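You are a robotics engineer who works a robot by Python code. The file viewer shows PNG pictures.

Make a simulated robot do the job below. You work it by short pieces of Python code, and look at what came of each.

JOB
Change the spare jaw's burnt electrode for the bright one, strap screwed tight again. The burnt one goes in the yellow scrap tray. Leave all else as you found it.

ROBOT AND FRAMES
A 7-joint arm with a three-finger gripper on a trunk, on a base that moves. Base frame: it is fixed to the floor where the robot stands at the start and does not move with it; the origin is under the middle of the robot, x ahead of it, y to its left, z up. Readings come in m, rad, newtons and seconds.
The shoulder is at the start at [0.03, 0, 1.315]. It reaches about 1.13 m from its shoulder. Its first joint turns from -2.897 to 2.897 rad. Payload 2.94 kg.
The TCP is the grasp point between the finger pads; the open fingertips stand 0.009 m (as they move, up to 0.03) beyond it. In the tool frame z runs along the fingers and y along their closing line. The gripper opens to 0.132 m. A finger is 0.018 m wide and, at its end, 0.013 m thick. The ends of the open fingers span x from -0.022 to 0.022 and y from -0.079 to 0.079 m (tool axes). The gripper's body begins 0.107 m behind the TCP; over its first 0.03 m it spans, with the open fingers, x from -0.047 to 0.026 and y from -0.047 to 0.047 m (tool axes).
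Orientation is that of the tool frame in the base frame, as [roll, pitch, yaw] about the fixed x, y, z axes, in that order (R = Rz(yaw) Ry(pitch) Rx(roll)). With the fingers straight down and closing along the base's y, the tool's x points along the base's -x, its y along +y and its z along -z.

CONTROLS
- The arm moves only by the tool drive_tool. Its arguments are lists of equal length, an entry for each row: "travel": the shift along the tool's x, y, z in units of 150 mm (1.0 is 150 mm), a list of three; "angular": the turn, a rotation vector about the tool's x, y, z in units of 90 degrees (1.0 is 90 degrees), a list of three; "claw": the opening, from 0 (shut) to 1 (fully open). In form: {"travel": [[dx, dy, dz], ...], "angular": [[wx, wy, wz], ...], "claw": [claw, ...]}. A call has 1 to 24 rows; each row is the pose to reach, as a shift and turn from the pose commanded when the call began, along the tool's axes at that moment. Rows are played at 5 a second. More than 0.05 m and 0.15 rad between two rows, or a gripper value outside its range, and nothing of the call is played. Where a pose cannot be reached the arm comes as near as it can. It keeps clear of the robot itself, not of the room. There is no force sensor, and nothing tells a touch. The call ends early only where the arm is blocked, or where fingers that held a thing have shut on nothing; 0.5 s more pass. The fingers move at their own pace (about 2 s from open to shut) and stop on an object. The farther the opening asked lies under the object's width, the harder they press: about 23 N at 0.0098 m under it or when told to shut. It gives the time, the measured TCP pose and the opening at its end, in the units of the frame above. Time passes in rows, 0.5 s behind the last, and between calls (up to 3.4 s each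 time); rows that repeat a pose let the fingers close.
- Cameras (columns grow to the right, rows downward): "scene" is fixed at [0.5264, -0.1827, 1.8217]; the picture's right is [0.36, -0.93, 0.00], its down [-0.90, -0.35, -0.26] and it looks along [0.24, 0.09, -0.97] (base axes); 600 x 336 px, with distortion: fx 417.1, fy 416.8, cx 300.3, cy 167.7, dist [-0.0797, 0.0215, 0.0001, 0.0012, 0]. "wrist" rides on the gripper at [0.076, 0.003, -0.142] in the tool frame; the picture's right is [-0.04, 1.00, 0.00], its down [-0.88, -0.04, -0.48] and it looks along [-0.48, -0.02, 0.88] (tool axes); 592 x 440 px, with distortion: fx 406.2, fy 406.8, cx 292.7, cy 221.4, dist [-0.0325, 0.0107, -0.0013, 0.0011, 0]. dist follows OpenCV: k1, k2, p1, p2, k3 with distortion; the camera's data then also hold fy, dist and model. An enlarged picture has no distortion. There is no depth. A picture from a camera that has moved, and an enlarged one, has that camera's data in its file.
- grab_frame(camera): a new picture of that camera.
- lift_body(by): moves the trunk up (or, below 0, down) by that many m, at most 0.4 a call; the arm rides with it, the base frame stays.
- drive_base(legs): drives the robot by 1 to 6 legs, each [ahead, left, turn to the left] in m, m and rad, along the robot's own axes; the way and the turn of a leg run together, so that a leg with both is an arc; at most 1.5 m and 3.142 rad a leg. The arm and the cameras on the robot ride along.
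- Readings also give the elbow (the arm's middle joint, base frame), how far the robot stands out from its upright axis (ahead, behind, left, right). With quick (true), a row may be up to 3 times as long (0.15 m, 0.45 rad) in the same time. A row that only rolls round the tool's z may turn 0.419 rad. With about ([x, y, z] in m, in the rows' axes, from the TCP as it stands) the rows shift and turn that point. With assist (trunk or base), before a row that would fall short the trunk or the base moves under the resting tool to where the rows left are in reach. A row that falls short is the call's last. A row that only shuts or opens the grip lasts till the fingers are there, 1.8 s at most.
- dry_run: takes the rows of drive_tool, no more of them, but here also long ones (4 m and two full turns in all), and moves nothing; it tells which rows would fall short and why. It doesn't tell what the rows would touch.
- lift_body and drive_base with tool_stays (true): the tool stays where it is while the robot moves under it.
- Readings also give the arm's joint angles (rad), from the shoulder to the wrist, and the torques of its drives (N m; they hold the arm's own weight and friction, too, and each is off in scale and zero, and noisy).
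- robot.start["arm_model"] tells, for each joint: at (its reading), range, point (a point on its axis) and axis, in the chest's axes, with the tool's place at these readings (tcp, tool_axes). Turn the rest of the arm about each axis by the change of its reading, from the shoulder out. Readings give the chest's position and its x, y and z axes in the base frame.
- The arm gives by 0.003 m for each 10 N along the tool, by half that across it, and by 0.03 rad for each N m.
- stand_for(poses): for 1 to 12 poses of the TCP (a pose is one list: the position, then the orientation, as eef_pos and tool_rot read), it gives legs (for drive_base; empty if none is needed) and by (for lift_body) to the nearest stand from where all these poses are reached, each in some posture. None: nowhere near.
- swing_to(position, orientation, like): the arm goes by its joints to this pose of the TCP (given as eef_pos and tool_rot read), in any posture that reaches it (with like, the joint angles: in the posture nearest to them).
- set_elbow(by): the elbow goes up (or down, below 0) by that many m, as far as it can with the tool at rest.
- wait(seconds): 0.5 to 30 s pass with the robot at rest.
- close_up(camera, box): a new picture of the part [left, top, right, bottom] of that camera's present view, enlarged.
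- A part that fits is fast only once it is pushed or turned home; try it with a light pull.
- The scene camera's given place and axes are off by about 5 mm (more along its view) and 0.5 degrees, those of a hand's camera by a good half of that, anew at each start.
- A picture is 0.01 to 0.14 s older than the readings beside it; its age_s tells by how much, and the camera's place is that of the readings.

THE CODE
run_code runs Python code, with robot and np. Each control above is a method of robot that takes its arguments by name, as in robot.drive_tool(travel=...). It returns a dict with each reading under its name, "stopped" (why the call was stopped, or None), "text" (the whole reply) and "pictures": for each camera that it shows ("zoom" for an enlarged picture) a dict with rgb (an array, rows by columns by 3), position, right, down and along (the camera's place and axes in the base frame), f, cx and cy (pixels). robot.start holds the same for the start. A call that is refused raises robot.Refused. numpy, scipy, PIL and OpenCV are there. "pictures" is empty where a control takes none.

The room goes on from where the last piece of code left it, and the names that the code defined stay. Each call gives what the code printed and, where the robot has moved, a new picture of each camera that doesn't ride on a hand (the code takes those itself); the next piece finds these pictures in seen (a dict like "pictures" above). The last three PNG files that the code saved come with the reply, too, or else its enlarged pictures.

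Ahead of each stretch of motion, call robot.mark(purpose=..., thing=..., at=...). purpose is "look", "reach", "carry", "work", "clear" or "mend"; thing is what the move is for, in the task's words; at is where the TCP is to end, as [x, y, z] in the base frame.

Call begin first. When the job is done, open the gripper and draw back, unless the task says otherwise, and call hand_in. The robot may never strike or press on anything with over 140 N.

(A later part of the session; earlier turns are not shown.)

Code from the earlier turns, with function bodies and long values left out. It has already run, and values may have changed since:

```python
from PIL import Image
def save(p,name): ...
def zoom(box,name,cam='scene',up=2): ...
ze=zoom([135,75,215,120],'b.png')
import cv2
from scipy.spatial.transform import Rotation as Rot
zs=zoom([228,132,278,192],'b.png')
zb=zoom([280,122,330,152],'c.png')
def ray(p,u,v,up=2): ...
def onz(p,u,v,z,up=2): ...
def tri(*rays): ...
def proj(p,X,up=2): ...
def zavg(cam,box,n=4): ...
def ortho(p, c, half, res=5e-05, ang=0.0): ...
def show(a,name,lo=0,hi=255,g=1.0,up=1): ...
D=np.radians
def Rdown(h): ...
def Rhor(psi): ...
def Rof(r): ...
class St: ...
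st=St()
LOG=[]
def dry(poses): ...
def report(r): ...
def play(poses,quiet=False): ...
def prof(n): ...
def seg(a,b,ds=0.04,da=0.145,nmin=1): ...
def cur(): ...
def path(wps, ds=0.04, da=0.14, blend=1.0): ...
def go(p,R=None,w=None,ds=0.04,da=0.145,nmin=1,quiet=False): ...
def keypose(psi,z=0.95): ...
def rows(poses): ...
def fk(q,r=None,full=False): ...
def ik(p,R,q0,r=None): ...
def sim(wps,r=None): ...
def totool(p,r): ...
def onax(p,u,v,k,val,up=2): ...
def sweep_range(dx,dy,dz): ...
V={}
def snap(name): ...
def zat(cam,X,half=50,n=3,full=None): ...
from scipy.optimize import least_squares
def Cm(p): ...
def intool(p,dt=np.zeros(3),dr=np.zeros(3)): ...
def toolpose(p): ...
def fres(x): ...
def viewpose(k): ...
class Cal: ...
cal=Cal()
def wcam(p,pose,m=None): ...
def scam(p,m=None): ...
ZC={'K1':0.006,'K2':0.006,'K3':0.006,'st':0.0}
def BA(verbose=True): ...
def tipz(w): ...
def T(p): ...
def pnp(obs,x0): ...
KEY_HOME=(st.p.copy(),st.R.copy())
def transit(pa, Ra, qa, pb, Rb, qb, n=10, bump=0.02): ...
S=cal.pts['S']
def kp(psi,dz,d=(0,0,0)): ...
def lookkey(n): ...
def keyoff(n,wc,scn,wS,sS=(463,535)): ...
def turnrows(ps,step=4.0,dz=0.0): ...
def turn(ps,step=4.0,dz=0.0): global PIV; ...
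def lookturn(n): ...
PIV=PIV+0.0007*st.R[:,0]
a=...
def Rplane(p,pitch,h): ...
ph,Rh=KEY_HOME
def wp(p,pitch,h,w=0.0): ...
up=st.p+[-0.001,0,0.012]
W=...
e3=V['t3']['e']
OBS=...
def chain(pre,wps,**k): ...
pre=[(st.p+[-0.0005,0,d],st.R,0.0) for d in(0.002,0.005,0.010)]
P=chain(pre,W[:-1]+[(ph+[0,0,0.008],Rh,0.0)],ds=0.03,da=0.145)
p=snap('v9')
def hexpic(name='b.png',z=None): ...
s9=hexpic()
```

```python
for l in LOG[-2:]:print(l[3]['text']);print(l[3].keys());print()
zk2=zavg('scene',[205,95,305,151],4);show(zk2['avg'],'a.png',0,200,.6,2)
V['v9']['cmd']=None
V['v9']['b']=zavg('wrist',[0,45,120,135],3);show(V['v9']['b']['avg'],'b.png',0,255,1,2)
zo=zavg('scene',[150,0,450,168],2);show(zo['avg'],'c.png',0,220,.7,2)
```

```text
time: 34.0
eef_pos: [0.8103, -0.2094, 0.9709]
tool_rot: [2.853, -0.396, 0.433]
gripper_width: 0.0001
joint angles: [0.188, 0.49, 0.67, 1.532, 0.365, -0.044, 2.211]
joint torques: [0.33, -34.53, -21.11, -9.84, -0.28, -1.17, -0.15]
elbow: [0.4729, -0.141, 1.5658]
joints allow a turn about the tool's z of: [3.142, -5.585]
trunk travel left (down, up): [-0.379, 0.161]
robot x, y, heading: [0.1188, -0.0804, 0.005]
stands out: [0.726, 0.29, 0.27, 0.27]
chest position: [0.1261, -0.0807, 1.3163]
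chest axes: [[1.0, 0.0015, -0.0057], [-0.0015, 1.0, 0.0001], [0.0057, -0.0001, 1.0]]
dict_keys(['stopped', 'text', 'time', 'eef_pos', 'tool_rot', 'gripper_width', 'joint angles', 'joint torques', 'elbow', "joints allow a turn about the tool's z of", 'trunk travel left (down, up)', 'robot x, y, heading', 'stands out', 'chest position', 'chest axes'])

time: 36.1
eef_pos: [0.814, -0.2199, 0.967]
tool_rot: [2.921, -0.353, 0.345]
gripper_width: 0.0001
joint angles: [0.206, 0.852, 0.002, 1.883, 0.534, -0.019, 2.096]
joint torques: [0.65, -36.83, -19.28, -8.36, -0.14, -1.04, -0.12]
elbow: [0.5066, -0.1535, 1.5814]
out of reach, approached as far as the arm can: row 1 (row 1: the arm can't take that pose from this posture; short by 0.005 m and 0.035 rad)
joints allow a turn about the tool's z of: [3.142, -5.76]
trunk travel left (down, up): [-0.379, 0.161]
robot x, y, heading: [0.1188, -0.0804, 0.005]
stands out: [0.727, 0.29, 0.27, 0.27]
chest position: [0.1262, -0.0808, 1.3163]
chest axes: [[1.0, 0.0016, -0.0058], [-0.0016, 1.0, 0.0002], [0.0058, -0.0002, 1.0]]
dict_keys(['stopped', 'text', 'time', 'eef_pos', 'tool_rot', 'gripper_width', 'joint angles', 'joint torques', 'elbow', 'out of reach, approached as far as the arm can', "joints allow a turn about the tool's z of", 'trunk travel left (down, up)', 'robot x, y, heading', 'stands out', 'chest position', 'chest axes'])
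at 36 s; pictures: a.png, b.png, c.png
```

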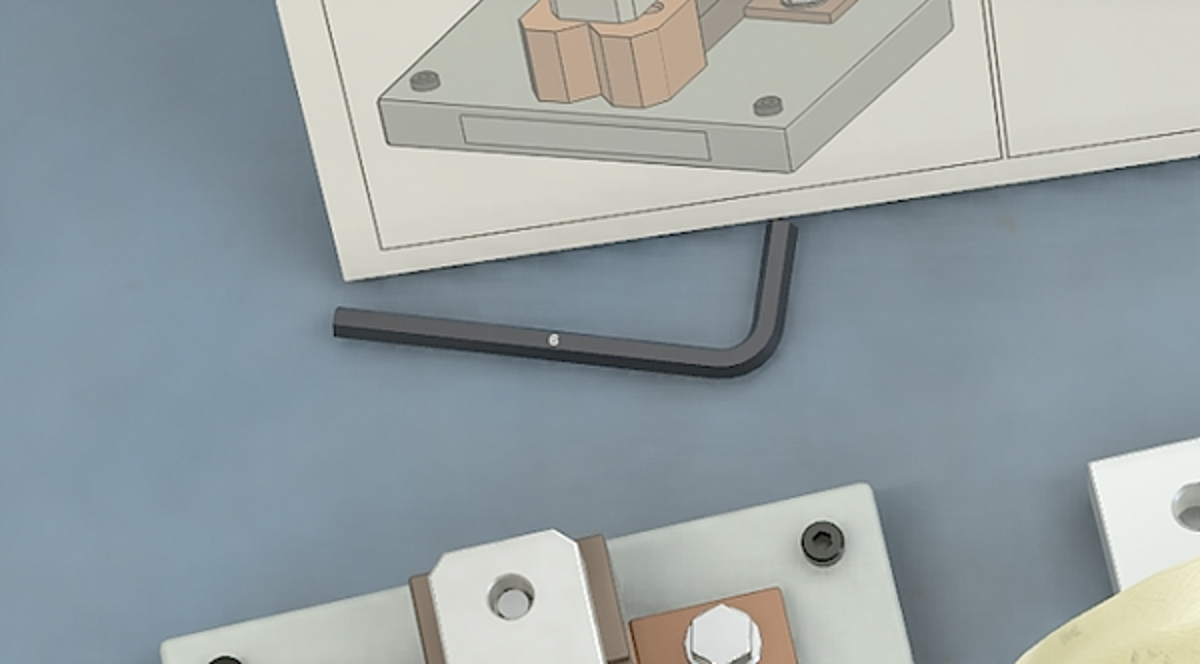

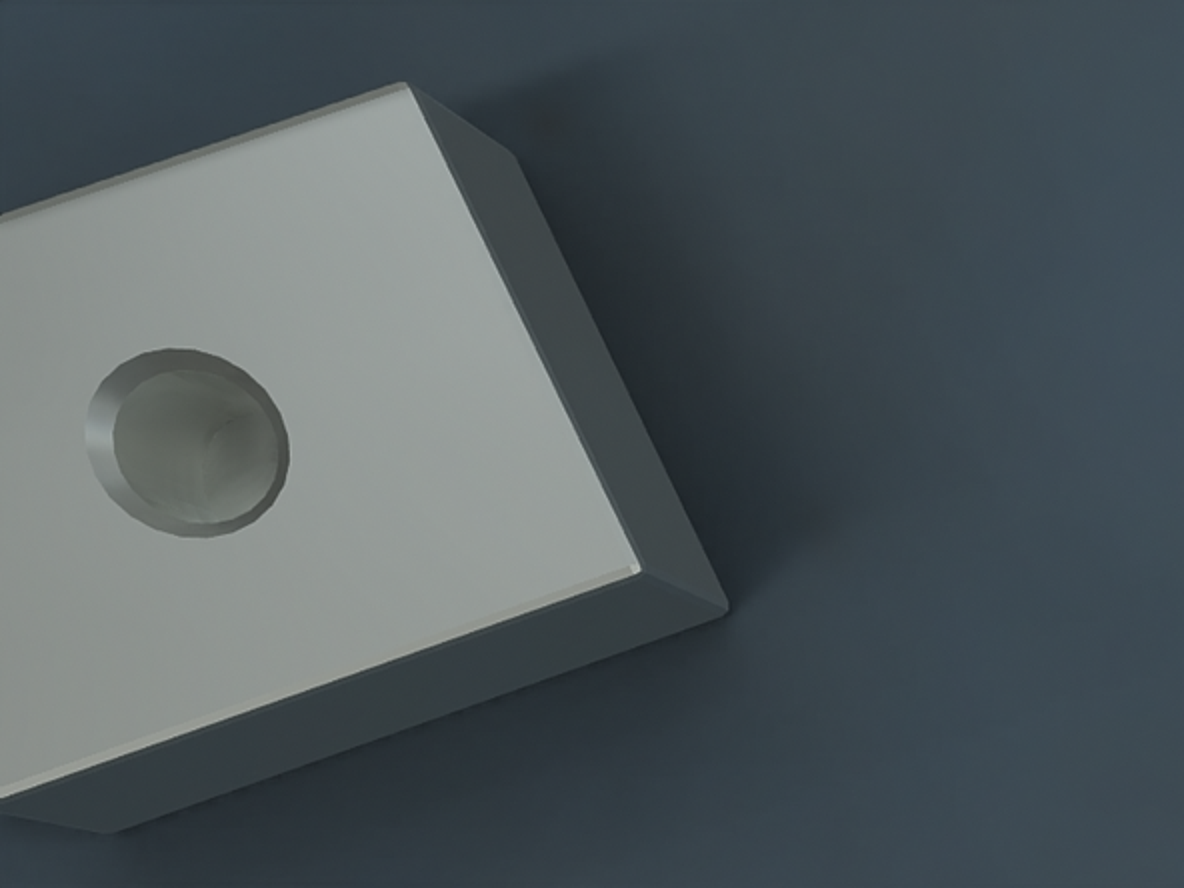

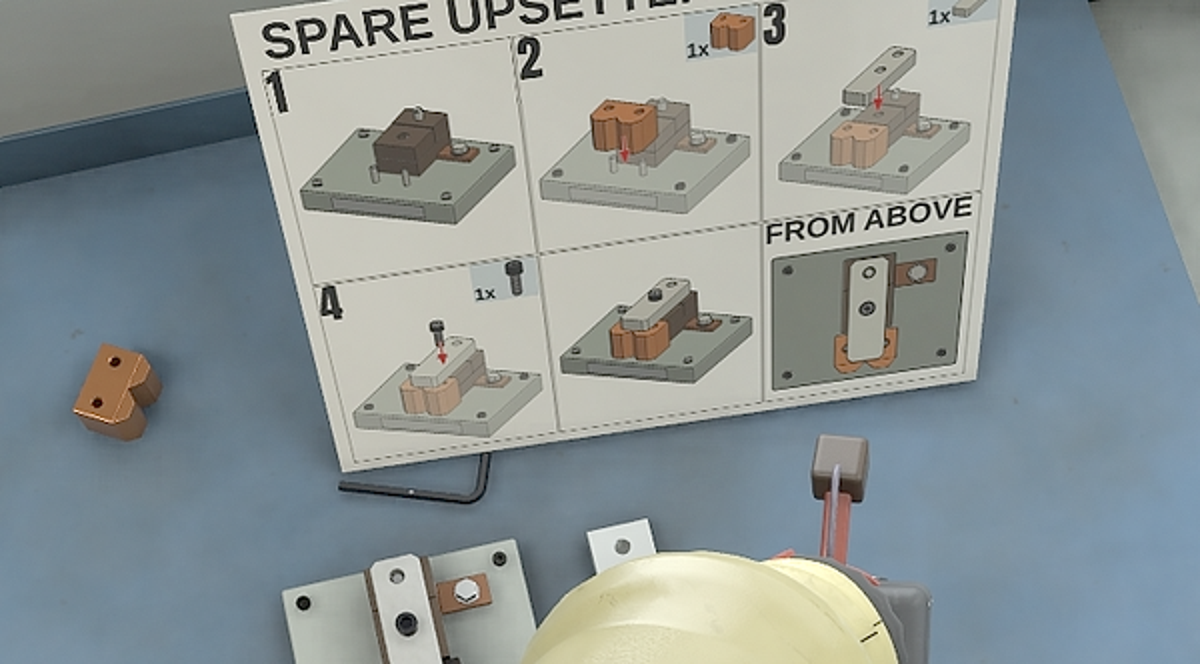

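```python
def play(poses,quiet=False,**kw):
    for i in range(0,len(poses),24):
        ch=poses[i:i+24]; r=robot.drive_tool(**rows(ch),**kw)
        st.p=np.array(ch[-1][0]);st.R=np.array(ch[-1][1]);st.w=ch[-1][2]; st.last=r
        LOG.append((st.p.copy(),st.R.copy(),st.w,{k:v for k,v in r.items() if k!='pictures'}))
        if r['stopped'] or 'out of reach' in r['text']:
            print(r['text']); report(r); raise RuntimeError('stopped')
    if not quiet: report(r)
    return r
def swing(p,R,like):
    r=robot.swing_to(position=list(map(float,p)),orientation=Rot.from_matrix(R).as_euler('xyz').tolist(),like=list(map(float,like)))
    st.p=np.array(p,float);st.R=R;LOG.append((st.p.copy(),st.R.copy(),st.w,{k:v for k,v in r.items() if k!='pictures'}));report(r);return r
b9=V['v9']['b']
OBS+=[('BH','v9',b9,188,443),('B3','v9',b9,406,86),('B4','v9',b9,638,570)]
BA();S=cal.pts['S']
# the sheet's plane
p0=onz(scam(zo),343,472,cal.zt+0.002);p1=onz(scam(zo),976,379,cal.zt+0.002);e=(p1-p0)/np.linalg.norm(p1-p0);nS=np.array([-e[1],e[0],0])
o,d=ray(scam(zo),229,13);X=o+d*((p0-o)@e)/(d@e);print('sheet',p0,p1,X,nS,(X-p0)@nS,X[2]-p0[2]);SH=(p0,nS,(X-p0)@nS/(X[2]-p0[2]))
q0=np.array(st.last['joint angles']);pt=np.r_[S[:2],0.995]
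q1,e=ik(pt,Rdown(25),[-0.17,0.5,0.45,1.5,0,0.65,2.85]);print(q1,e)
for t in np.linspace(0,1,9):
    Pp,R=fk(q0+(q1-q0)*t);c=Pp+R@[0.1,0,-0.142];print(Pp,Pp+R@[0,0,.03],'cam gap',((c-SH[0])@nS-SH[2]*(c[2]-0.85)).round(3))
```

```text
mount [-5.4126  0.3697 -0.7056 -3.0416 -1.8414  0.7591] scene [ 5.1787  2.0948  8.4703 -0.0894  4.4844 -2.69  ] zt 0.8481652195005854 0.0006836133642156295 tips [0.0084 0.0292]
t3 [ 0.8025 -0.0011  0.9534] [ 0.1 -0.2  0.   0.2 -0.3 -1.3] cam-est [0.4 0.5 0.5]
v0 [ 0.3863 -0.3656  1.1016] [-0.1 -0.2 -0.2 -0.3  0.6 -0.3] cam-est [ 1.2  1.  -0.1]
v1 [ 0.5069 -0.446   1.1005] [ 0.1  0.1 -0.   0.1  0.3  0.2] cam-est [-0.  -0.1 -0.6]
v2 [ 0.8248 -0.2706  0.9516] [-0.2 -0.1  0.4  0.2  0.3  0.7] cam-est [ 0.6  1.  -0.3]
v3 [ 0.8271 -0.269   0.8907] [ 0.2  1.   0.2  0.1  0.  -0.3] cam-est [-0.8 -0.8 -0.4]
v5 [ 0.712  -0.049   0.9875] [-0.4 -0.5 -0.7 -0.3  0.3  0.4] cam-est [1.3 0.5 0.4]
v9 [ 0.8144 -0.22    0.9674] [ 0.2 -0.1  0.2  0.1 -0.2  0.2] cam-est [ 0.1  0.2 -0. ]
B1 [ 0.8182 -0.0658  0.8644]
B2 [ 0.8425 -0.0492  0.8642]
B3 [ 0.8645 -0.0816  0.8644]
B4 [ 0.8404 -0.098   0.8644]
BH [ 0.8414 -0.0736  0.8647]
E1 [0.8061 0.2709 0.8834]
E2 [0.8357 0.2724 0.8834]
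FR [ 0.7259 -0.0591  0.8746]
K1 [ 0.8034 -0.2687  0.8541]
K2 [ 0.8505 -0.2711  0.8542]
K3 [ 0.8965 -0.2413  0.8542]
K4 [ 0.8947 -0.2412  0.8542]
PH [0.7587 0.039  0.919 ]
S [0.7331 0.0213 0.9249]
st [ 0.7942 -0.2771  0.8482]
rms 0.31116304964323477 []
sheet [0.8289 0.1159 0.8502] [ 1.0386 -0.2482  0.8502] [0.9602 0.1916 1.1125] [0.8666 0.4991 0.    ] 0.15156495271513468 0.26233473908375515
[-0.1686  0.5396  0.4979  1.5236  0.0021  0.5778  2.8738] 1.3122569001163675e-05
[ 0.8109 -0.2184  0.971 ] [ 0.8228 -0.2212  0.9435] cam gap -0.297
[ 0.812  -0.1772  0.9728] [ 0.823  -0.1782  0.9449] cam gap -0.277
[ 0.8087 -0.1385  0.9748] [ 0.8184 -0.1381  0.9464] cam gap -0.259
[ 0.8015 -0.1027  0.9771] [ 0.8097 -0.1013  0.9483] cam gap -0.243
[ 0.7912 -0.0704  0.9797] [ 0.7978 -0.0683  0.9504] cam gap -0.229
[ 0.7785 -0.0417  0.9826] [ 0.7833 -0.0396  0.9531] cam gap -0.217
[ 0.7641 -0.017   0.9861] [ 0.7672 -0.0151  0.9563] cam gap -0.208
[0.7487 0.004  0.9901] [0.7502 0.0052 0.9602] cam gap -0.201
[0.733  0.0213 0.995 ] [0.733  0.0213 0.965 ] cam gap -0.196
at 36 s; pictures: none, as the robot has not moved
```

```python
robot.mark(purpose='reach',thing='strap screw',at=[S[0],S[1],0.947])
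r=swing(pt,Rdown(25),q1);print(r['text'])
go(np.r_[S[:2],0.966],Rdown(25),0.024,ds=0.012,nmin=4)
p=snap('v10');show(p['rgb'],'c.png',up=2)
V['v10']['b']=zavg('wrist',[220,115,370,227],3);show(V['v10']['b']['avg'],'b.png',0,220,.6,2)
V['v10']['a']=zavg('wrist',[170,50,410,230],3);show(V['v10']['a']['avg'],'a.png',0,255,1,2)
```

```text
t 37.8 pos [0.7322, 0.0206, 0.9943] dp mm [-0.9 -0.7 -0.7] dr deg [0.27 0.19 0.04] w 0.0001 stop None
   q [-0.169, 0.834, -0.099, 1.895, 0.007, 0.51, 2.868] tau [1.53, -36.24, -18.73, -9.73, -0.17, -0.01, -0.11] chest [0.1254, -0.0792, 1.3169]
time: 37.8
eef_pos: [0.7322, 0.0206, 0.9943]
tool_rot: [-3.136, 0.001, 0.437]
gripper_width: 0.0001
joint angles: [-0.169, 0.834, -0.099, 1.895, 0.007, 0.51, 2.868]
joint torques: [1.53, -36.24, -18.73, -9.73, -0.17, -0.01, -0.11]
elbow: [0.489, -0.0213, 1.6043]
trunk travel left (down, up): [-0.382, 0.158]
robot x, y, heading: [0.1188, -0.0804, 0.005]
stands out: [0.706, 0.29, 0.274, 0.27]
chest position: [0.1254, -0.0792, 1.3169]
chest axes: [[1.0, 0.0015, -0.0057], [-0.0015, 1.0, -0.0017], [0.0057, 0.0017, 1.0]]
t 39.9 pos [0.7347, 0.0202, 0.9663] dp mm [ 1.6 -1.1  0.3] dr deg [ 0.02 -0.12  0.1 ] w 0.0238 stop None
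   q [-0.168, 0.878, -0.079, 1.869, 0.002, 0.466, 2.869] tau [1.22, -37.01, -18.17, -9.23, -0.19, -0.18, -0.04] chest [0.1256, -0.0791, 1.3169]
cam in tool [ 0.0769  0.0029 -0.1408] [-0.4762 -0.0202  0.879 ] [-0.041   0.9992  0.0007]
at 40 s; pictures: scene, c.png, b.png, a.png
```

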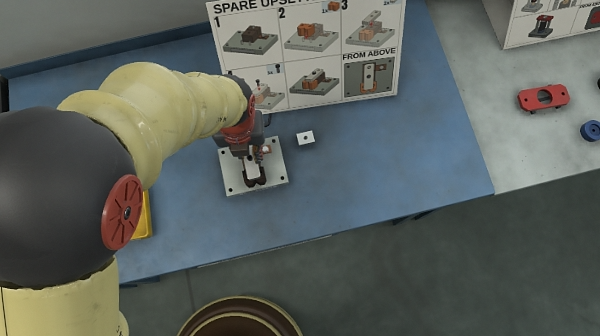

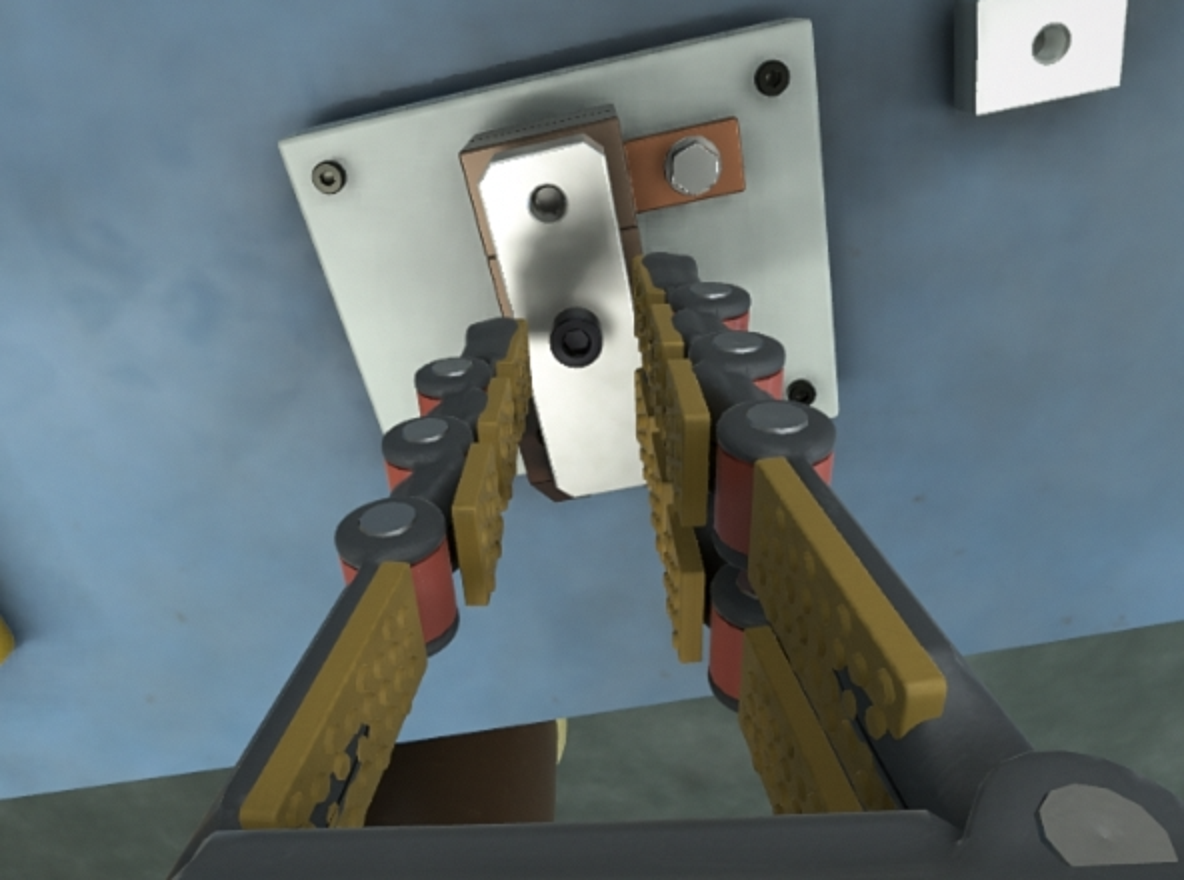

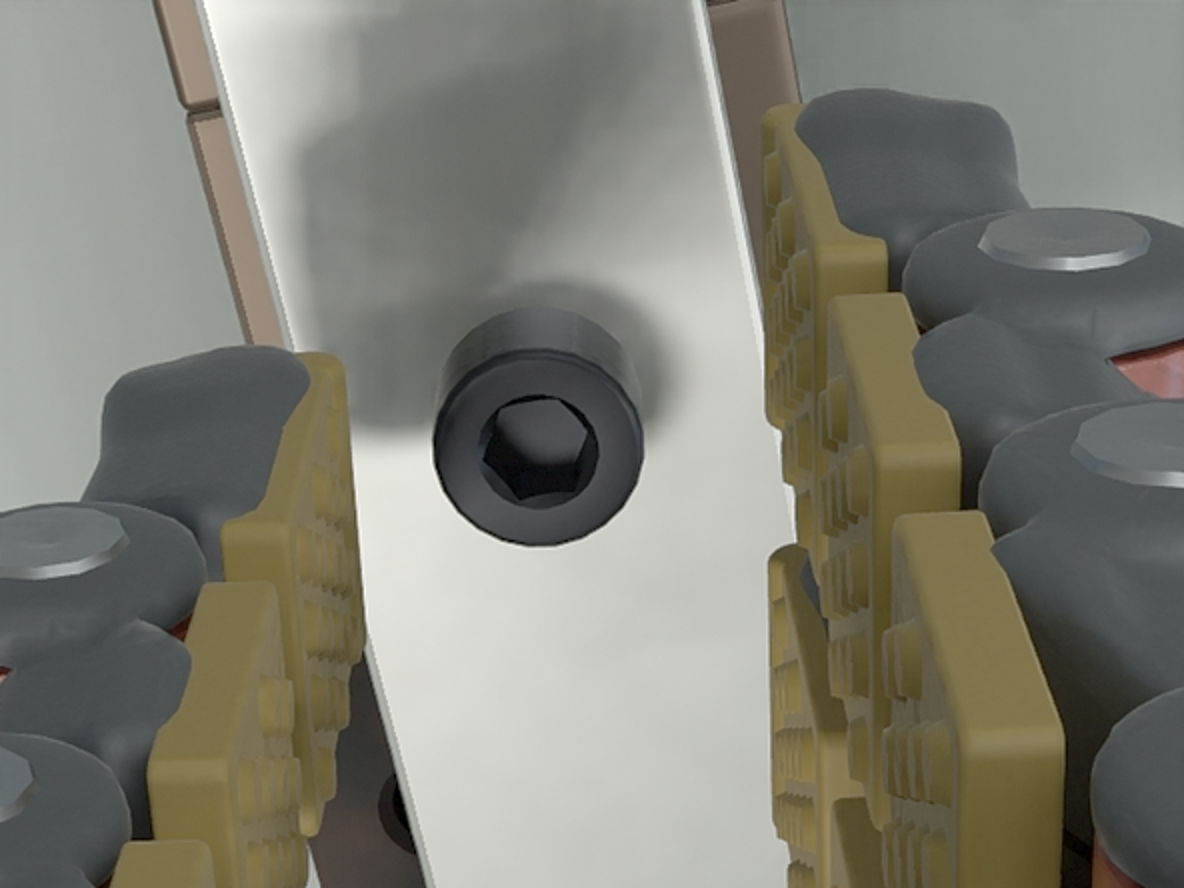

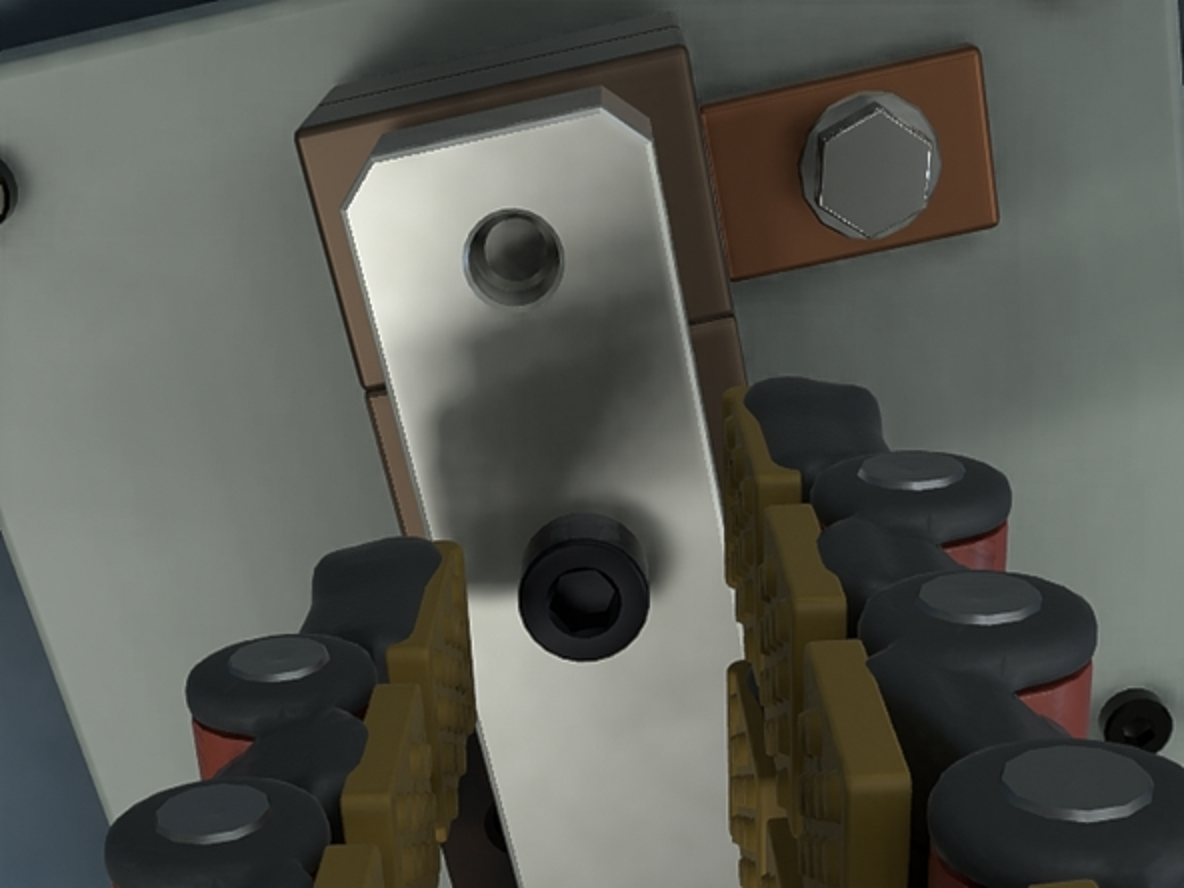

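```python
from scipy.ndimage import map_coordinates,gaussian_filter
from scipy.spatial import ConvexHull
def circ(c,r,n=48): a=np.arange(n)*2*np.pi/n; return np.array(c)+r*np.c_[np.cos(a),np.sin(a),0*a]
def edges(p,uv,nr,rng,sign=1,sig=0.8):
    g=gaussian_filter(np.sqrt(p['avg'].mean(2)+2),sig);t=np.arange(-rng,rng+.01,0.25)
    X=uv[:,None,:]+t[None,:,None]*nr[:,None,:];I=map_coordinates(g,[X[...,1],X[...,0]],order=1,mode='nearest')
    G=np.gradient(gaussian_filter(I,(0,2)),axis=1);G=G*sign if sign else np.abs(G)
    k=G.argmax(1);H,Wd=g.shape
    ok=(uv[:,0]>rng)&(uv[:,0]<Wd-rng)&(uv[:,1]>rng)&(uv[:,1]<H-rng)
    return t[k],G.max(1)*ok
def hullpts(uv,n=80):
    h=uv[ConvexHull(uv).vertices];h=np.vstack([h,h[:1]]);L=np.r_[0,np.cumsum(np.linalg.norm(np.diff(h,axis=0),axis=1))]
    s=np.linspace(0,L[-1],n,endpoint=False);q=np.c_[np.interp(s,L,h[:,0]),np.interp(s,L,h[:,1])]
    tg=np.roll(q,-1,0)-np.roll(q,1,0);nr=np.c_[tg[:,1],-tg[:,0]];nr/=np.linalg.norm(nr,axis=1)[:,None]
    if ((q-q.mean(0))*nr).sum()<0:nr=-nr
    return q,nr
def hullfit(p,X,sign=1,rngs=(20,8,4)):
    q,nr=hullpts(proj(p,X,1));d=np.zeros(3);A=np.c_[nr,np.ones(len(nr))]
    for rg in rngs:
        t,w=edges(p,q+d[:2]+d[2]*nr,nr,rg,sign);w=np.clip(w/np.percentile(w,60),0,1)
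        d=d+least_squares(lambda x:(A@x-t)*w,np.zeros(3),loss='cauchy',f_scale=max(0.5,rg/8)).x
    return d,q+d[:2]+d[2]*nr
def cscrew(c): return np.vstack([circ(c,0.0043),circ(np.array(c)-[0,0,0.0006],0.0049),circ(np.array(c)-[0,0,0.005],0.0049)])
def overlay(p,qs,crop=None,up=2,hi=220,g=.6):
    a=(np.clip(p['avg']/hi,0,1)**g*255).astype(np.uint8);a=cv2.resize(a,None,fx=up,fy=up,interpolation=cv2.INTER_CUBIC)
    for u,v in qs: cv2.circle(a,(int(round((u+.5)*up-.5)),int(round((v+.5)*up-.5))),1,(255,0,0),-1)
    if crop: c=(np.mean(qs,0)*up).astype(int);a=np.pad(a,((crop,crop),(crop,crop),(0,0)))[c[1]:c[1]+2*crop,c[0]:c[0]+2*crop]
    return a
zF=cal.pts['FR'][2];tiles=[];t2=[]
for n,uv in dict(BL=(267,223),BR=(828,96),FL=(350,638),FR=(925,506)).items():
    X=onz(scam(zs),*uv,zF);z=zat('scene',X,25);q=scam(z);d,pts=hullfit(q,cscrew(X),rngs=(6,3));o=proj(q,X)+2*d[:2]
    OBS=[b for b in OBS if not(b[0]==n and b[1]=='s')]+[(n,'s',z,*o)];print(n,d);tiles.append(overlay(q,pts,130));cal.pts[n]=X
    if n in('BL','BR'):
        z=zat('wrist',X,50);q=wcam(z,viewpose('v10'));d,pts=hullfit(q,cscrew(X));OBS.append((n,'v10',z,*(proj(q,X)+2*d[:2])));print(d);t2.append(overlay(q,pts,130))
FLobs=[b for b in OBS if b[0]=='FL'];OBS=[b for b in OBS if b[0]!='FL']
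Image.fromarray(np.vstack([np.hstack(tiles),np.hstack(t2+t2)])).save('a.png')
V['v10']['k']=zavg('wrist',[470,0,580,80],3);show(V['v10']['k']['avg'],'b.png',0,255,1,2)
OBS+=[('PH','v10',V['v10']['a'],514,257)]
BA();S=cal.pts['S']
pv=cal.poses['v10'];X=onz(wcam(V['v10']['b'],pv),540,451,S[2]+0.0003);print(X,pv[1].T@(X-pv[0]))
```

```text
BL [-1.1571 -1.2358 -2.8063]
[-2.2083  6.2753 -5.7998]
BR [-0.1273 -2.0689 -2.6868]
[ 3.5895  9.9266 -8.8541]
FL [-0.7779  0.7445 -2.8743]
FR [-0.7673 -1.5683 -3.3256]
mount [-5.4492  0.3617 -0.9727 -3.0641 -1.5191  0.7101] scene [ 4.6389  2.8136  8.3962 -0.8286  3.9978 -2.4563] zt 0.8483066833605191 0.000662763059326175 tips [0.0082 0.029 ]
t3 [ 0.8025 -0.0012  0.9528] [ 0.2 -0.3 -0.5  0.  -0.4 -0.9] cam-est [0.4 0.6 1.1]
v0 [ 0.3863 -0.3656  1.1016] [-0.1 -0.2 -0.2 -0.3  0.5 -0.3] cam-est [ 1.2  1.  -0.1]
v1 [ 0.5069 -0.446   1.1005] [ 0.1  0.1 -0.   0.2  0.2  0.2] cam-est [-0.  -0.1 -0.7]
v10 [0.7343 0.0206 0.9664] [-0.1 -0.1  0.6  0.1 -0.2  0. ] cam-est [ 1.2  0.  -1.2]
v2 [ 0.8247 -0.2705  0.9515] [-0.3 -0.1  0.4  0.3  0.3  0.8] cam-est [ 0.7  0.9 -0.3]
v3 [ 0.827  -0.2689  0.8906] [ 0.2  1.   0.2  0.1  0.  -0.3] cam-est [-0.8 -0.8 -0.3]
v5 [ 0.7123 -0.0489  0.9875] [-0.1 -0.4 -0.7 -0.3  0.3 -0. ] cam-est [1.1 0.5 0.4]
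v9 [ 0.8144 -0.22    0.9673] [ 0.1 -0.2  0.2  0.1 -0.2  0.2] cam-est [0.1 0.2 0. ]
B1 [ 0.8181 -0.0657  0.8644]
B2 [ 0.8424 -0.0491  0.8643]
B3 [ 0.8644 -0.0815  0.8645]
B4 [ 0.8403 -0.0979  0.8644]
BH [ 0.8413 -0.0735  0.8647]
BL [0.7327 0.097  0.8765]
BR [ 0.8029 -0.0058  0.8778]
E1 [0.8061 0.2712 0.8826]
E2 [0.8357 0.2727 0.8827]
FR [ 0.7258 -0.0589  0.8747]
K1 [ 0.8033 -0.2687  0.8543]
K2 [ 0.8504 -0.2711  0.8543]
K3 [ 0.8965 -0.2412  0.8543]
K4 [ 0.8947 -0.2411  0.8543]
PH [0.7589 0.0393 0.9183]
S [0.7329 0.0214 0.9249]
st [ 0.7942 -0.277   0.8483]
rms 0.28988433654051954 []
[0.7319 0.021  0.9252] [-0.002  -0.0014  0.0412]
at 40 s; pictures: a.png, b.png
```

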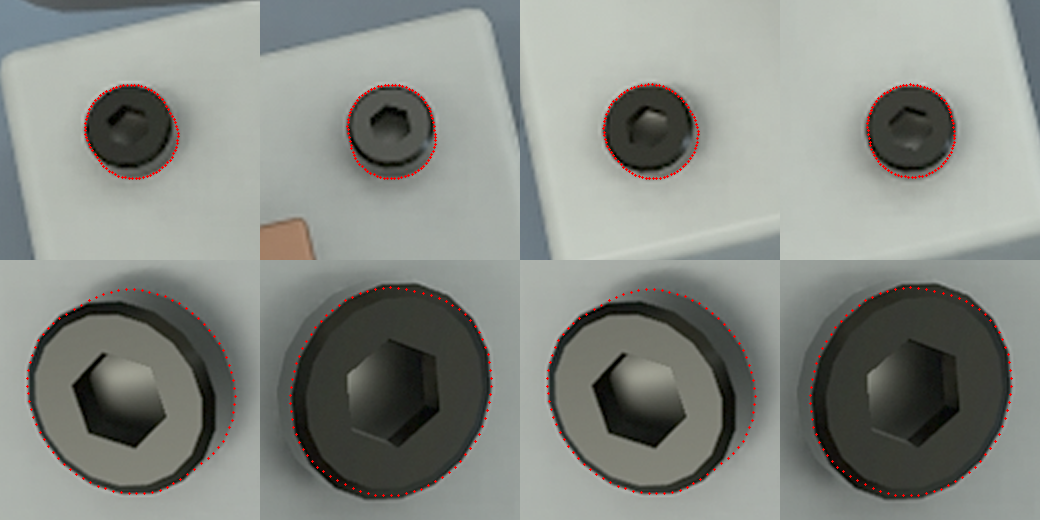

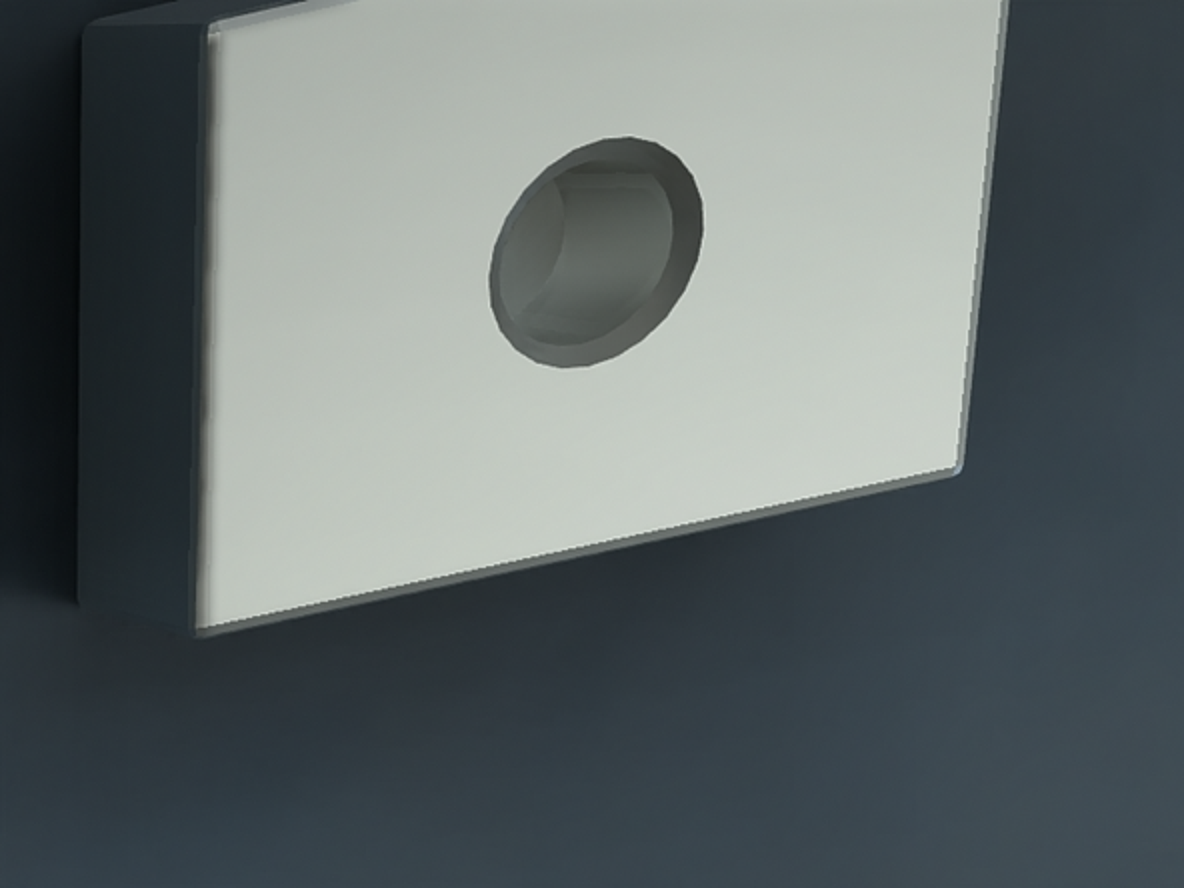

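```python
from scipy.optimize import minimize
def polyshape(v,step=0.0003,closed=True):
    v=np.array(v,float);P=[];N=[]
    for a,b in zip(v,np.roll(v,-1,0)) if closed else zip(v[:-1],v[1:]):
        L=np.linalg.norm(b-a);n=max(2,int(L/step));e=(b-a)/L
        for t in (np.arange(n)+.5)/n:P.append(a+(b-a)*t);N.append([e[1],-e[0]])
    return np.array(P),np.array(N)
def hexshape(af): a=D(30+60*np.arange(6));return polyshape(af/2/np.cos(D(30))*np.c_[np.cos(a),np.sin(a)],0.0002)
def circshape(r,c=(0,0),n=60): a=np.arange(n)*2*np.pi/n;N=np.c_[np.cos(a),np.sin(a)];return r*N+c,N
def cat(*s): return np.vstack([a for a,b in s]),np.vstack([b for a,b in s])
def shapefit(q,X,shape,angs=(0,),rng=0.003,res=0.00005,fitang=False,fitscale=True,tile=260):
    P,N=shape;half=np.abs(np.linalg.norm(P,axis=1)).max()+rng+0.001
    o=ortho(q,X,half,res);n=o.shape[0];c0=(n-1)/2;I=np.sqrt(np.clip(o,0,255)+2)
    px=np.linalg.norm(np.array(X)-q['position'])/min(q['f'],2500)/res
    def grads(s): return [gaussian_filter(I,(s,s,0),order=od) for od in((1,0,0),(0,1,0))]
    def pts(x):
        c,s=np.cos(x[2]),np.sin(x[2]);R=np.array([[c,-s],[s,c]]);return (P@R.T)*x[3]/res+x[:2],N@R.T
    sc_=max(px,0.0002/res);gv,gu=grads(sc_);best=(-1,None);g=np.arange(-rng/res,rng/res+1,max(1,sc_*.7));GX,GY=[a.ravel() for a in np.meshgrid(g,g)]
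    for a in angs:
        Q,M=pts(np.array([0,0,D(a),1]));r=np.round(c0-Q[:,0]-GX[:,None]).astype(int);c=np.round(c0-Q[:,1]-GY[:,None]).astype(int)
        s=np.sqrt(np.linalg.norm(gv[r,c]*M[:,0,None]+gu[r,c]*M[:,1,None],axis=2)).mean(1);k=s.argmax()
        if s[k]>best[0]:best=(s[k],np.array([GX[k],GY[k],D(a),1.]))
    x=best[1];gv,gu=grads(px*0.8);rad=np.linalg.norm(P,axis=1).mean()/res;m=np.array([1,1,fitang/rad,fitscale/rad])
    def f(d):
        Q,M=pts(x+d*m);co=[c0-Q[:,0],c0-Q[:,1]]
        return -np.mean(np.sum([(map_coordinates(gv[...,k],co,order=1)*M[:,0]+map_coordinates(gu[...,k],co,order=1)*M[:,1])**2 for k in range(3)],0)**.25)
    r=minimize(f,np.zeros(4),method='Nelder-Mead',options=dict(initial_simplex=np.vstack([np.zeros(4),np.eye(4)*px]),xatol=0.02,fatol=1e-6));x=x+r.x*m
    k=tile/n;im=cv2.resize((np.clip(o/np.percentile(o,97),0,1)**.5*255).astype(np.uint8),(tile,tile),interpolation=cv2.INTER_AREA)
    for a,b in pts(x)[0][::2]: im[int(np.clip(round((c0-a+.5)*k-.5),0,tile-1)),int(np.clip(round((c0-b+.5)*k-.5),0,tile-1))]=[255,0,0]
    TILES.append(im)
    return np.array(X)+np.r_[x[:2]*res,0],np.degrees(x[2]),x[3]
TILES=[]
def flush(name='a.png',cols=4):
    global TILES
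    t=TILES+[TILES[0]*0]*(-len(TILES)%min(cols,len(TILES)));Image.fromarray(np.vstack([np.hstack(t[i:i+cols]) for i in range(0,len(t),cols)])).save(name);TILES=[]
def setobs(n,k,z,X):
    global OBS
    q=scam(z) if k=='s' else wcam(z,viewpose(k));OBS=[b for b in OBS if not(b[0]==n and b[1]==k)]+[(n,k,z,*proj(q,X))]
def fitmark(n,k,z):
    q=scam(z) if k=='s' else wcam(z,viewpose(k))
    if n in('BL','BR','FL','FR'): X,a,s=shapefit(q,cal.pts[n],hexshape(0.004),range(0,60,6),fitang=True)
    else: X,a,s=shapefit(q,cal.pts[n],circshape(dict(BH=0.0053,PH=0.0047,E1=.004,E2=.004)[n]))
    print(n,k,X,round(a,1),round(s,3));setobs(n,k,z,X)
for o in list(OBS):
    if o[0] in('BL','BR','FR'): fitmark(*o[:3])
fitmark('BH','v10',V['v10']['k']);fitmark('BH','v9',b9);fitmark('BH','s',zb);fitmark('PH','v10',V['v10']['a']);fitmark('PH','s',s9)
flush();BA();S=cal.pts['S']
pv=cal.poses['v10'];X=onz(wcam(V['v10']['b'],pv),540,451,S[2]+0.0003);print(X,pv[1].T@(X-pv[0]))
```

```text
FR v2 [ 0.7266 -0.0592  0.8747] 4.3 0.968
FR v5 [ 0.7269 -0.0589  0.8747] 4.1 0.961
BL s [0.7337 0.0993 0.8765] 16.8 0.863
BL v10 [0.7332 0.0969 0.8765] 4.0 0.975
BR s [ 0.803  -0.0059  0.8778] 7.0 0.915
BR v10 [ 0.803  -0.0051  0.8778] 4.5 0.986
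FR s [ 0.7273 -0.0567  0.8747] 15.5 0.785
BH v10 [ 0.8405 -0.074   0.8647] 0.0 1.006
BH v9 [ 0.8412 -0.0734  0.8647] 0.0 1.007
BH s [ 0.8412 -0.0734  0.8647] 0.0 1.005
PH v10 [0.7588 0.0394 0.9183] 0.0 1.02
PH s [0.7587 0.0389 0.9183] 0.0 0.984
mount [-5.1705  0.8029 -1.1318 -0.6102 -3.3243  1.2943] scene [-4.1292  6.8278  6.6866 -6.4057 -4.48    1.2563] zt 0.8491857500160824 0.0006451522709872354 tips [0.0079 0.0287]
t3 [ 0.801  -0.0013  0.9504] [-1.3 -0.4 -2.9 -1.  -0.1  1.9] cam-est [1.9 0.7 3.5]
v0 [ 0.3862 -0.3653  1.1015] [-0.2  0.1 -0.3  0.   0.8  0.3] cam-est [ 1.3  0.7 -0.1]
v1 [ 0.5067 -0.4456  1.1006] [-0.1  0.5  0.1  0.7  0.2  0.7] cam-est [ 0.1 -0.5 -0.7]
v10 [0.7342 0.021  0.9678] [-0.3  0.3  1.9  2.  -0.2  1.2] cam-est [ 1.3 -0.4 -2.5]
v2 [ 0.825  -0.271   0.9524] [-0.  -0.5  1.3  1.3  0.8  0.2] cam-est [ 0.5  1.4 -1.1]
v3 [ 0.8271 -0.2691  0.8913] [ 0.3  0.8  0.8  0.1  0.  -0.3] cam-est [-0.9 -0.6 -1. ]
v5 [ 0.7146 -0.0492  0.9873] [ 2.2 -0.7 -1.  -0.3 -0.5 -3.6] cam-est [-1.3  0.8  0.7]
v9 [ 0.8138 -0.2201  0.9672] [-0.4 -0.3  0.  -0.1  0.1  0.8] cam-est [0.7 0.4 0.2]
B1 [ 0.8169 -0.0658  0.8654]
B2 [ 0.8411 -0.0494  0.8653]
B3 [ 0.8633 -0.0817  0.8652]
B4 [ 0.8393 -0.098   0.8651]
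BH [ 0.8402 -0.0736  0.8655]
BL [0.7318 0.0982 0.876 ]
BR [ 0.8026 -0.0057  0.8743]
E1 [0.8044 0.2717 0.8791]
E2 [0.8341 0.2735 0.8791]
FR [ 0.7255 -0.0581  0.8761]
K1 [ 0.8033 -0.2689  0.8552]
K2 [ 0.8504 -0.2713  0.8552]
K3 [ 0.8965 -0.2414  0.8552]
K4 [ 0.8947 -0.2413  0.8552]
PH [0.7573 0.0394 0.9157]
S [0.7304 0.0206 0.9266]
st [ 0.7941 -0.2772  0.8492]
rms 0.7515743146231424 [('FR', 'v5', array([ 0.1, -2.3])), ('FR', 's', array([3. , 2.9]))]
[0.7317 0.0216 0.9269] [-0.0021 -0.0015  0.0409]
at 40 s; pictures: a.png
```

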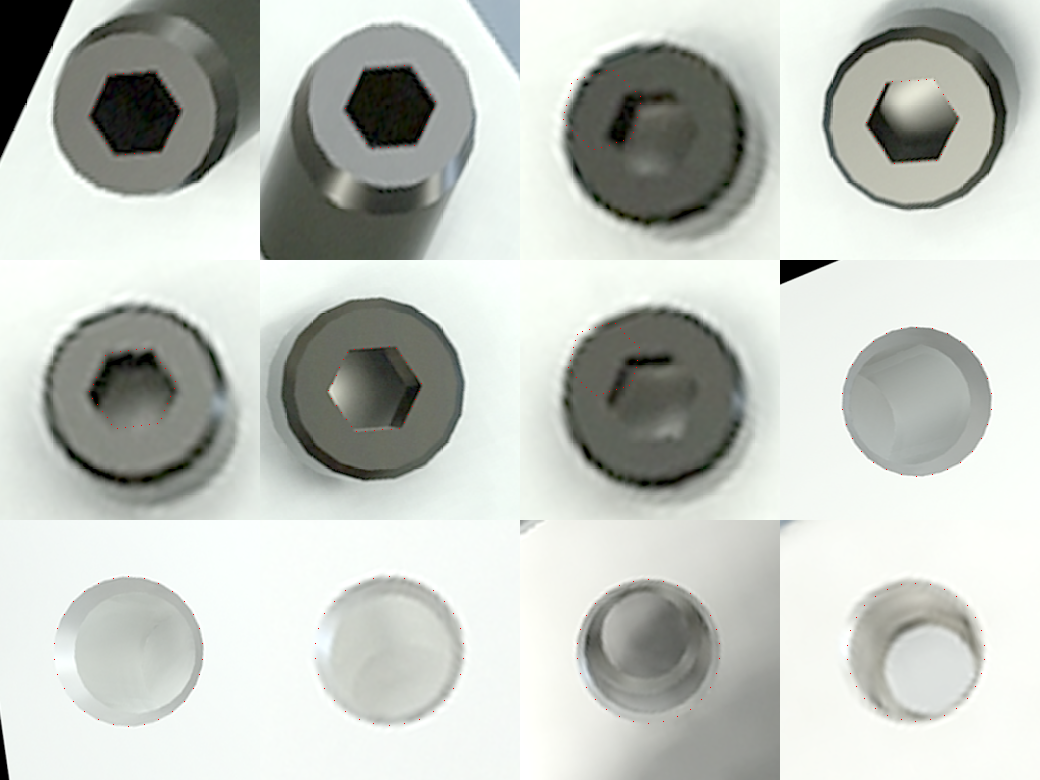

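```python
for n,uv in dict(BL=(267,222),BR=(828,95),FR=(925,505)).items():
    z=[o[2] for o in OBS if o[0]==n and o[1]=='s'][0]
    X,a,s=shapefit(scam(z),onz(scam(zs),*uv,0.875),hexshape(0.0039),[4.2],rng=0.0005,fitscale=False);setobs(n,'s',z,X)
flush()
SAME=[('BL','BR'),('BL','FR'),('E1','E2')]
def BA(verbose=True):
    vs=sorted({o[1] for o in OBS}-{'s'});ns=sorted({o[0] for o in OBS});vp={k:viewpose(k) for k in vs}
    X0=[tri(*[ray(p,u,v) for m,_,p,u,v in OBS if m==n])[0] for n in ns]
    def un(x):
        poses={k:(vp[k][0]+x[19+6*i:22+6*i],Rot.from_rotvec(x[22+6*i:25+6*i]).as_matrix()@vp[k][1]) for i,k in enumerate(vs)}
        return poses,dict(zip(ns,x[19+6*len(vs):].reshape(-1,3)))
    def res(x):
        poses,pts=un(x);out=[]
        for n,k,p,u,v in OBS:
            q=scam(p,x[12:18]) if k=='s' else wcam(p,poses[k],x[:6])
            out+=list((proj(q,pts[n])-[u,v])/(4 if n.startswith('st') else 1.5))
        out+=[(pts[n][2]-x[18]-h)/0.0001 for n,h in ZC.items()]+[(pts[a][2]-pts[b][2])/0.0001 for a,b in SAME]
        return np.r_[out,fres(x[:12]),(x[6]-0.009)/0.0005,x[12:15]/[.005,.005,.008],x[15:18]/0.009,x[19:19+6*len(vs)]/np.tile([.0007]*3+[.0015]*3,len(vs))]
    x0=np.r_[np.zeros(6),0.009,0.03,0.009,0,0.025,0.001,np.zeros(6),0.845,np.zeros(6*len(vs)),np.ravel(X0)]
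    s=least_squares(res,x0,x_scale=1e-3);x=s.x
    cal.m=x[:6];cal.s=x[12:18];cal.zt=x[18];cal.poses,cal.pts=un(x)
    print('mount',x[:6]*1e3,'scene',x[12:18]*1e3,'zt',x[18],'tips',x[6:8])
    if verbose:
        for i,k in enumerate(vs):print(k,cal.poses[k][0],(x[19+6*i:25+6*i]*1e3).round(1))
    print({n:cal.pts[n].round(4).tolist() for n in ns if n[0]!='K' and n not in('B1','B2','B3','B4')})
    e=s.fun[:2*len(OBS)].reshape(-1,2);print('rms',e.std(),[(o[0],o[1],ee.round(1)) for o,ee in zip(OBS,e) if np.abs(ee).max()>2])
BA();S=cal.pts['S']
pv=cal.poses['v10'];X=onz(wcam(V['v10']['b'],pv),540,451,S[2]+0.0003);print(X,pv[1].T@(X-pv[0]))
s9c=shapefit(scam(s9),S,circshape(0.00375),rng=0.0008)[0];TILES=[]
X,e=tri(ray(wcam(V['v10']['b'],pv),540,451),ray(scam(s9),*proj(scam(s9),s9c)));print(X,e,pv[1].T@(X-pv[0]))
```

```text
mount [-5.3952  0.3969 -1.0452 -2.7407 -1.8622  0.4636] scene [ 5.8331  4.5462  8.7681 -2.2986  5.3301 -3.5018] zt 0.8486130463655017 tips [0.0081 0.0289]
t3 [ 0.8027 -0.0013  0.9523] [ 0.3 -0.4 -1.  -0.1 -0.5 -1.1]
v0 [ 0.3863 -0.3656  1.1015] [-0.2 -0.2 -0.2 -0.3  0.6 -0.3]
v1 [ 0.5068 -0.446   1.1005] [-0.   0.2 -0.   0.2  0.2  0.3]
v10 [0.7349 0.0206 0.966 ] [ 0.5 -0.1  0.2  0.7 -0.3  1.2]
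v2 [ 0.8245 -0.2706  0.9517] [-0.5 -0.2  0.6  0.6  0.6  0.8]
v3 [ 0.8268 -0.2689  0.8908] [-0.1  1.   0.4  0.1  0.1 -0.3]
v5 [ 0.7121 -0.0489  0.9881] [-0.3 -0.3 -0.1 -0.5  0.1 -0.1]
v9 [ 0.8143 -0.2199  0.9674] [ 0.  -0.1  0.2  0.1 -0.2  0.3]
{'BH': [0.841, -0.0736, 0.8653], 'BL': [0.7331, 0.0972, 0.8753], 'BR': [0.8036, -0.0056, 0.8754], 'E1': [0.8065, 0.2712, 0.882], 'E2': [0.8361, 0.2727, 0.882], 'FR': [0.7255, -0.059, 0.8753], 'PH': [0.759, 0.0393, 0.9178], 'S': [0.7329, 0.0214, 0.9254], 'st': [0.7939, -0.277, 0.8486]}
rms 0.29878181406505117 []
[0.7328 0.0212 0.9257] [-0.0017 -0.0014  0.0403]
[0.7328 0.0213 0.9258] [np.float64(3.8866078347043124e-05), np.float64(3.8866078347089135e-05)] [-0.0017 -0.0014  0.0402]
at 40 s; pictures: a.png
```

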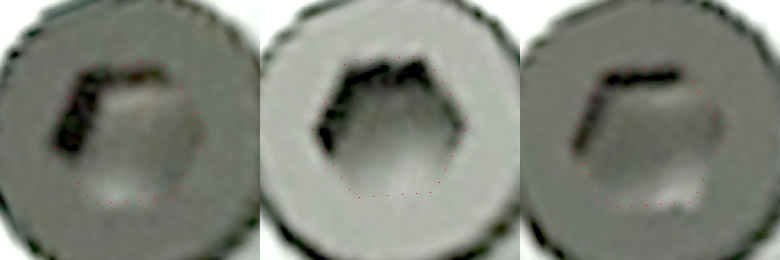

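```python
pg=st.p+st.R@np.array([-0.0017,-0.0021,0.0172])
play(seg(cur(),(pg,st.R,0.021),ds=0.007)+[(pg,st.R,0.0)])
def lookhead(n,name='a.png'):
    snap(n);V[n]['load']=True
    V[n]['b']=zavg('wrist',[220,130,370,242],3);show(V[n]['b']['avg'],name,0,220,.55,2)
lookhead('g0','b.png')
ECC=np.array([0,0.0007,0]);AX=st.p+st.R@ECC;st.h=25.0
def rollrows(h,w,dz=0.0,ecc=ECC,step=0.40):
    n=2
    while np.diff(np.r_[0,prof(n)]).max()*abs(D(h-st.h))>step:n+=1
    return [(AX+[0,0,dz*t]-Rdown(st.h+(h-st.h)*t)@ecc,Rdown(st.h+(h-st.h)*t),w) for t in prof(n)]
```

```text
t 41.7 pos [0.731, 0.023, 0.9492] dp mm [0.4 0.5 0.4] dr deg [-0.19 -0.09  0.15] w 0.0107 stop None
   q [-0.173, 0.899, -0.065, 1.862, -0.005, 0.438, 2.88] tau [-0.27, -37.88, -18.26, -7.49, -0.2, -0.06, -0.03] chest [0.1257, -0.0792, 1.3169]
cam in tool [ 0.0762  0.004  -0.1403] [-0.4755 -0.0212  0.8794] [-0.0415  0.9992  0.0016]
at 42 s; pictures: scene, b.png
```

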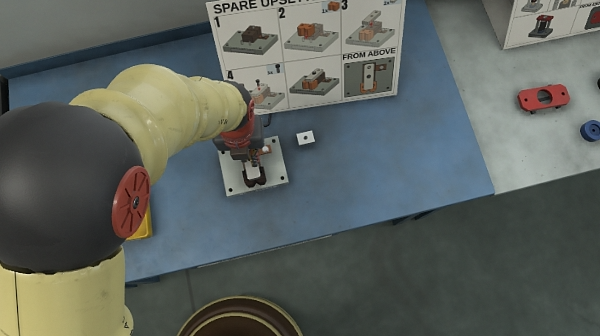

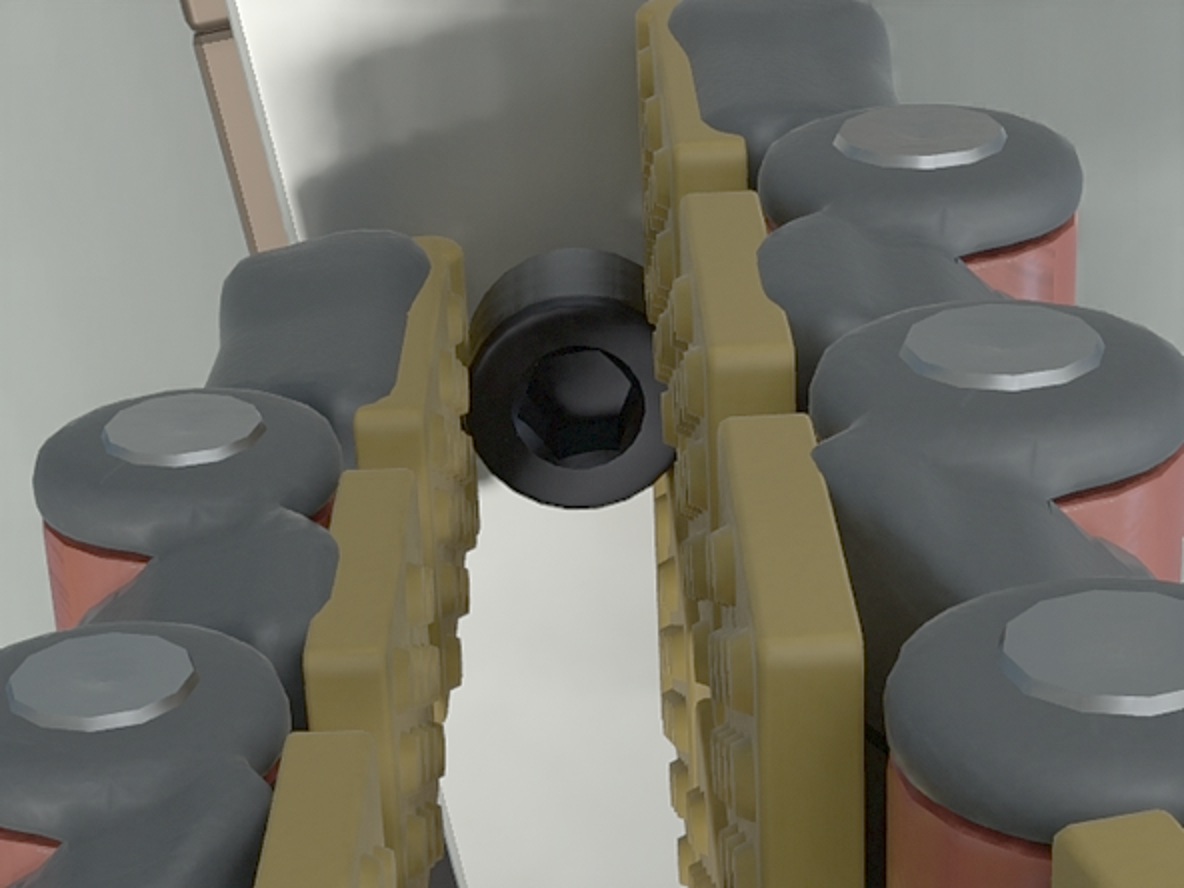

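```python
t=T(V['g0']['b']);print(onax(t,579,408,0,0.0),onax(t,579,408,2,0.023))
ECC=np.array([0,0.001,0])
robot.mark(purpose='work',thing='unscrew the strap screw',at=(AX+[0,0,0.007]).tolist())
try:
    play(rollrows(355,0.0,0.00115));st.h=355;AX=AX+[0,0,0.00115]
    lookhead('g1')
except robot.Refused as e: print(e)
```

```text
[0.     0.001  0.0242] [0.0005 0.001  0.023 ]
t 45.5 pos [0.7305, 0.0234, 0.9504] dp mm [-0.5  0.8  0.5] dr deg [-0.15 -0.04  0.02] w 0.0107 stop None
   q [-0.173, 0.813, 0.101, 1.772, -0.003, 0.449, -2.876] tau [-0.99, -36.13, -19.1, -8.17, 0.08, 0.09, -0.06] chest [0.1272, -0.0768, 1.3156]
cam in tool [ 0.0786  0.0026 -0.1408] [-0.4761 -0.0206  0.8792] [-0.0426  0.9991  0.0002]
at 46 s; pictures: scene, a.png
```

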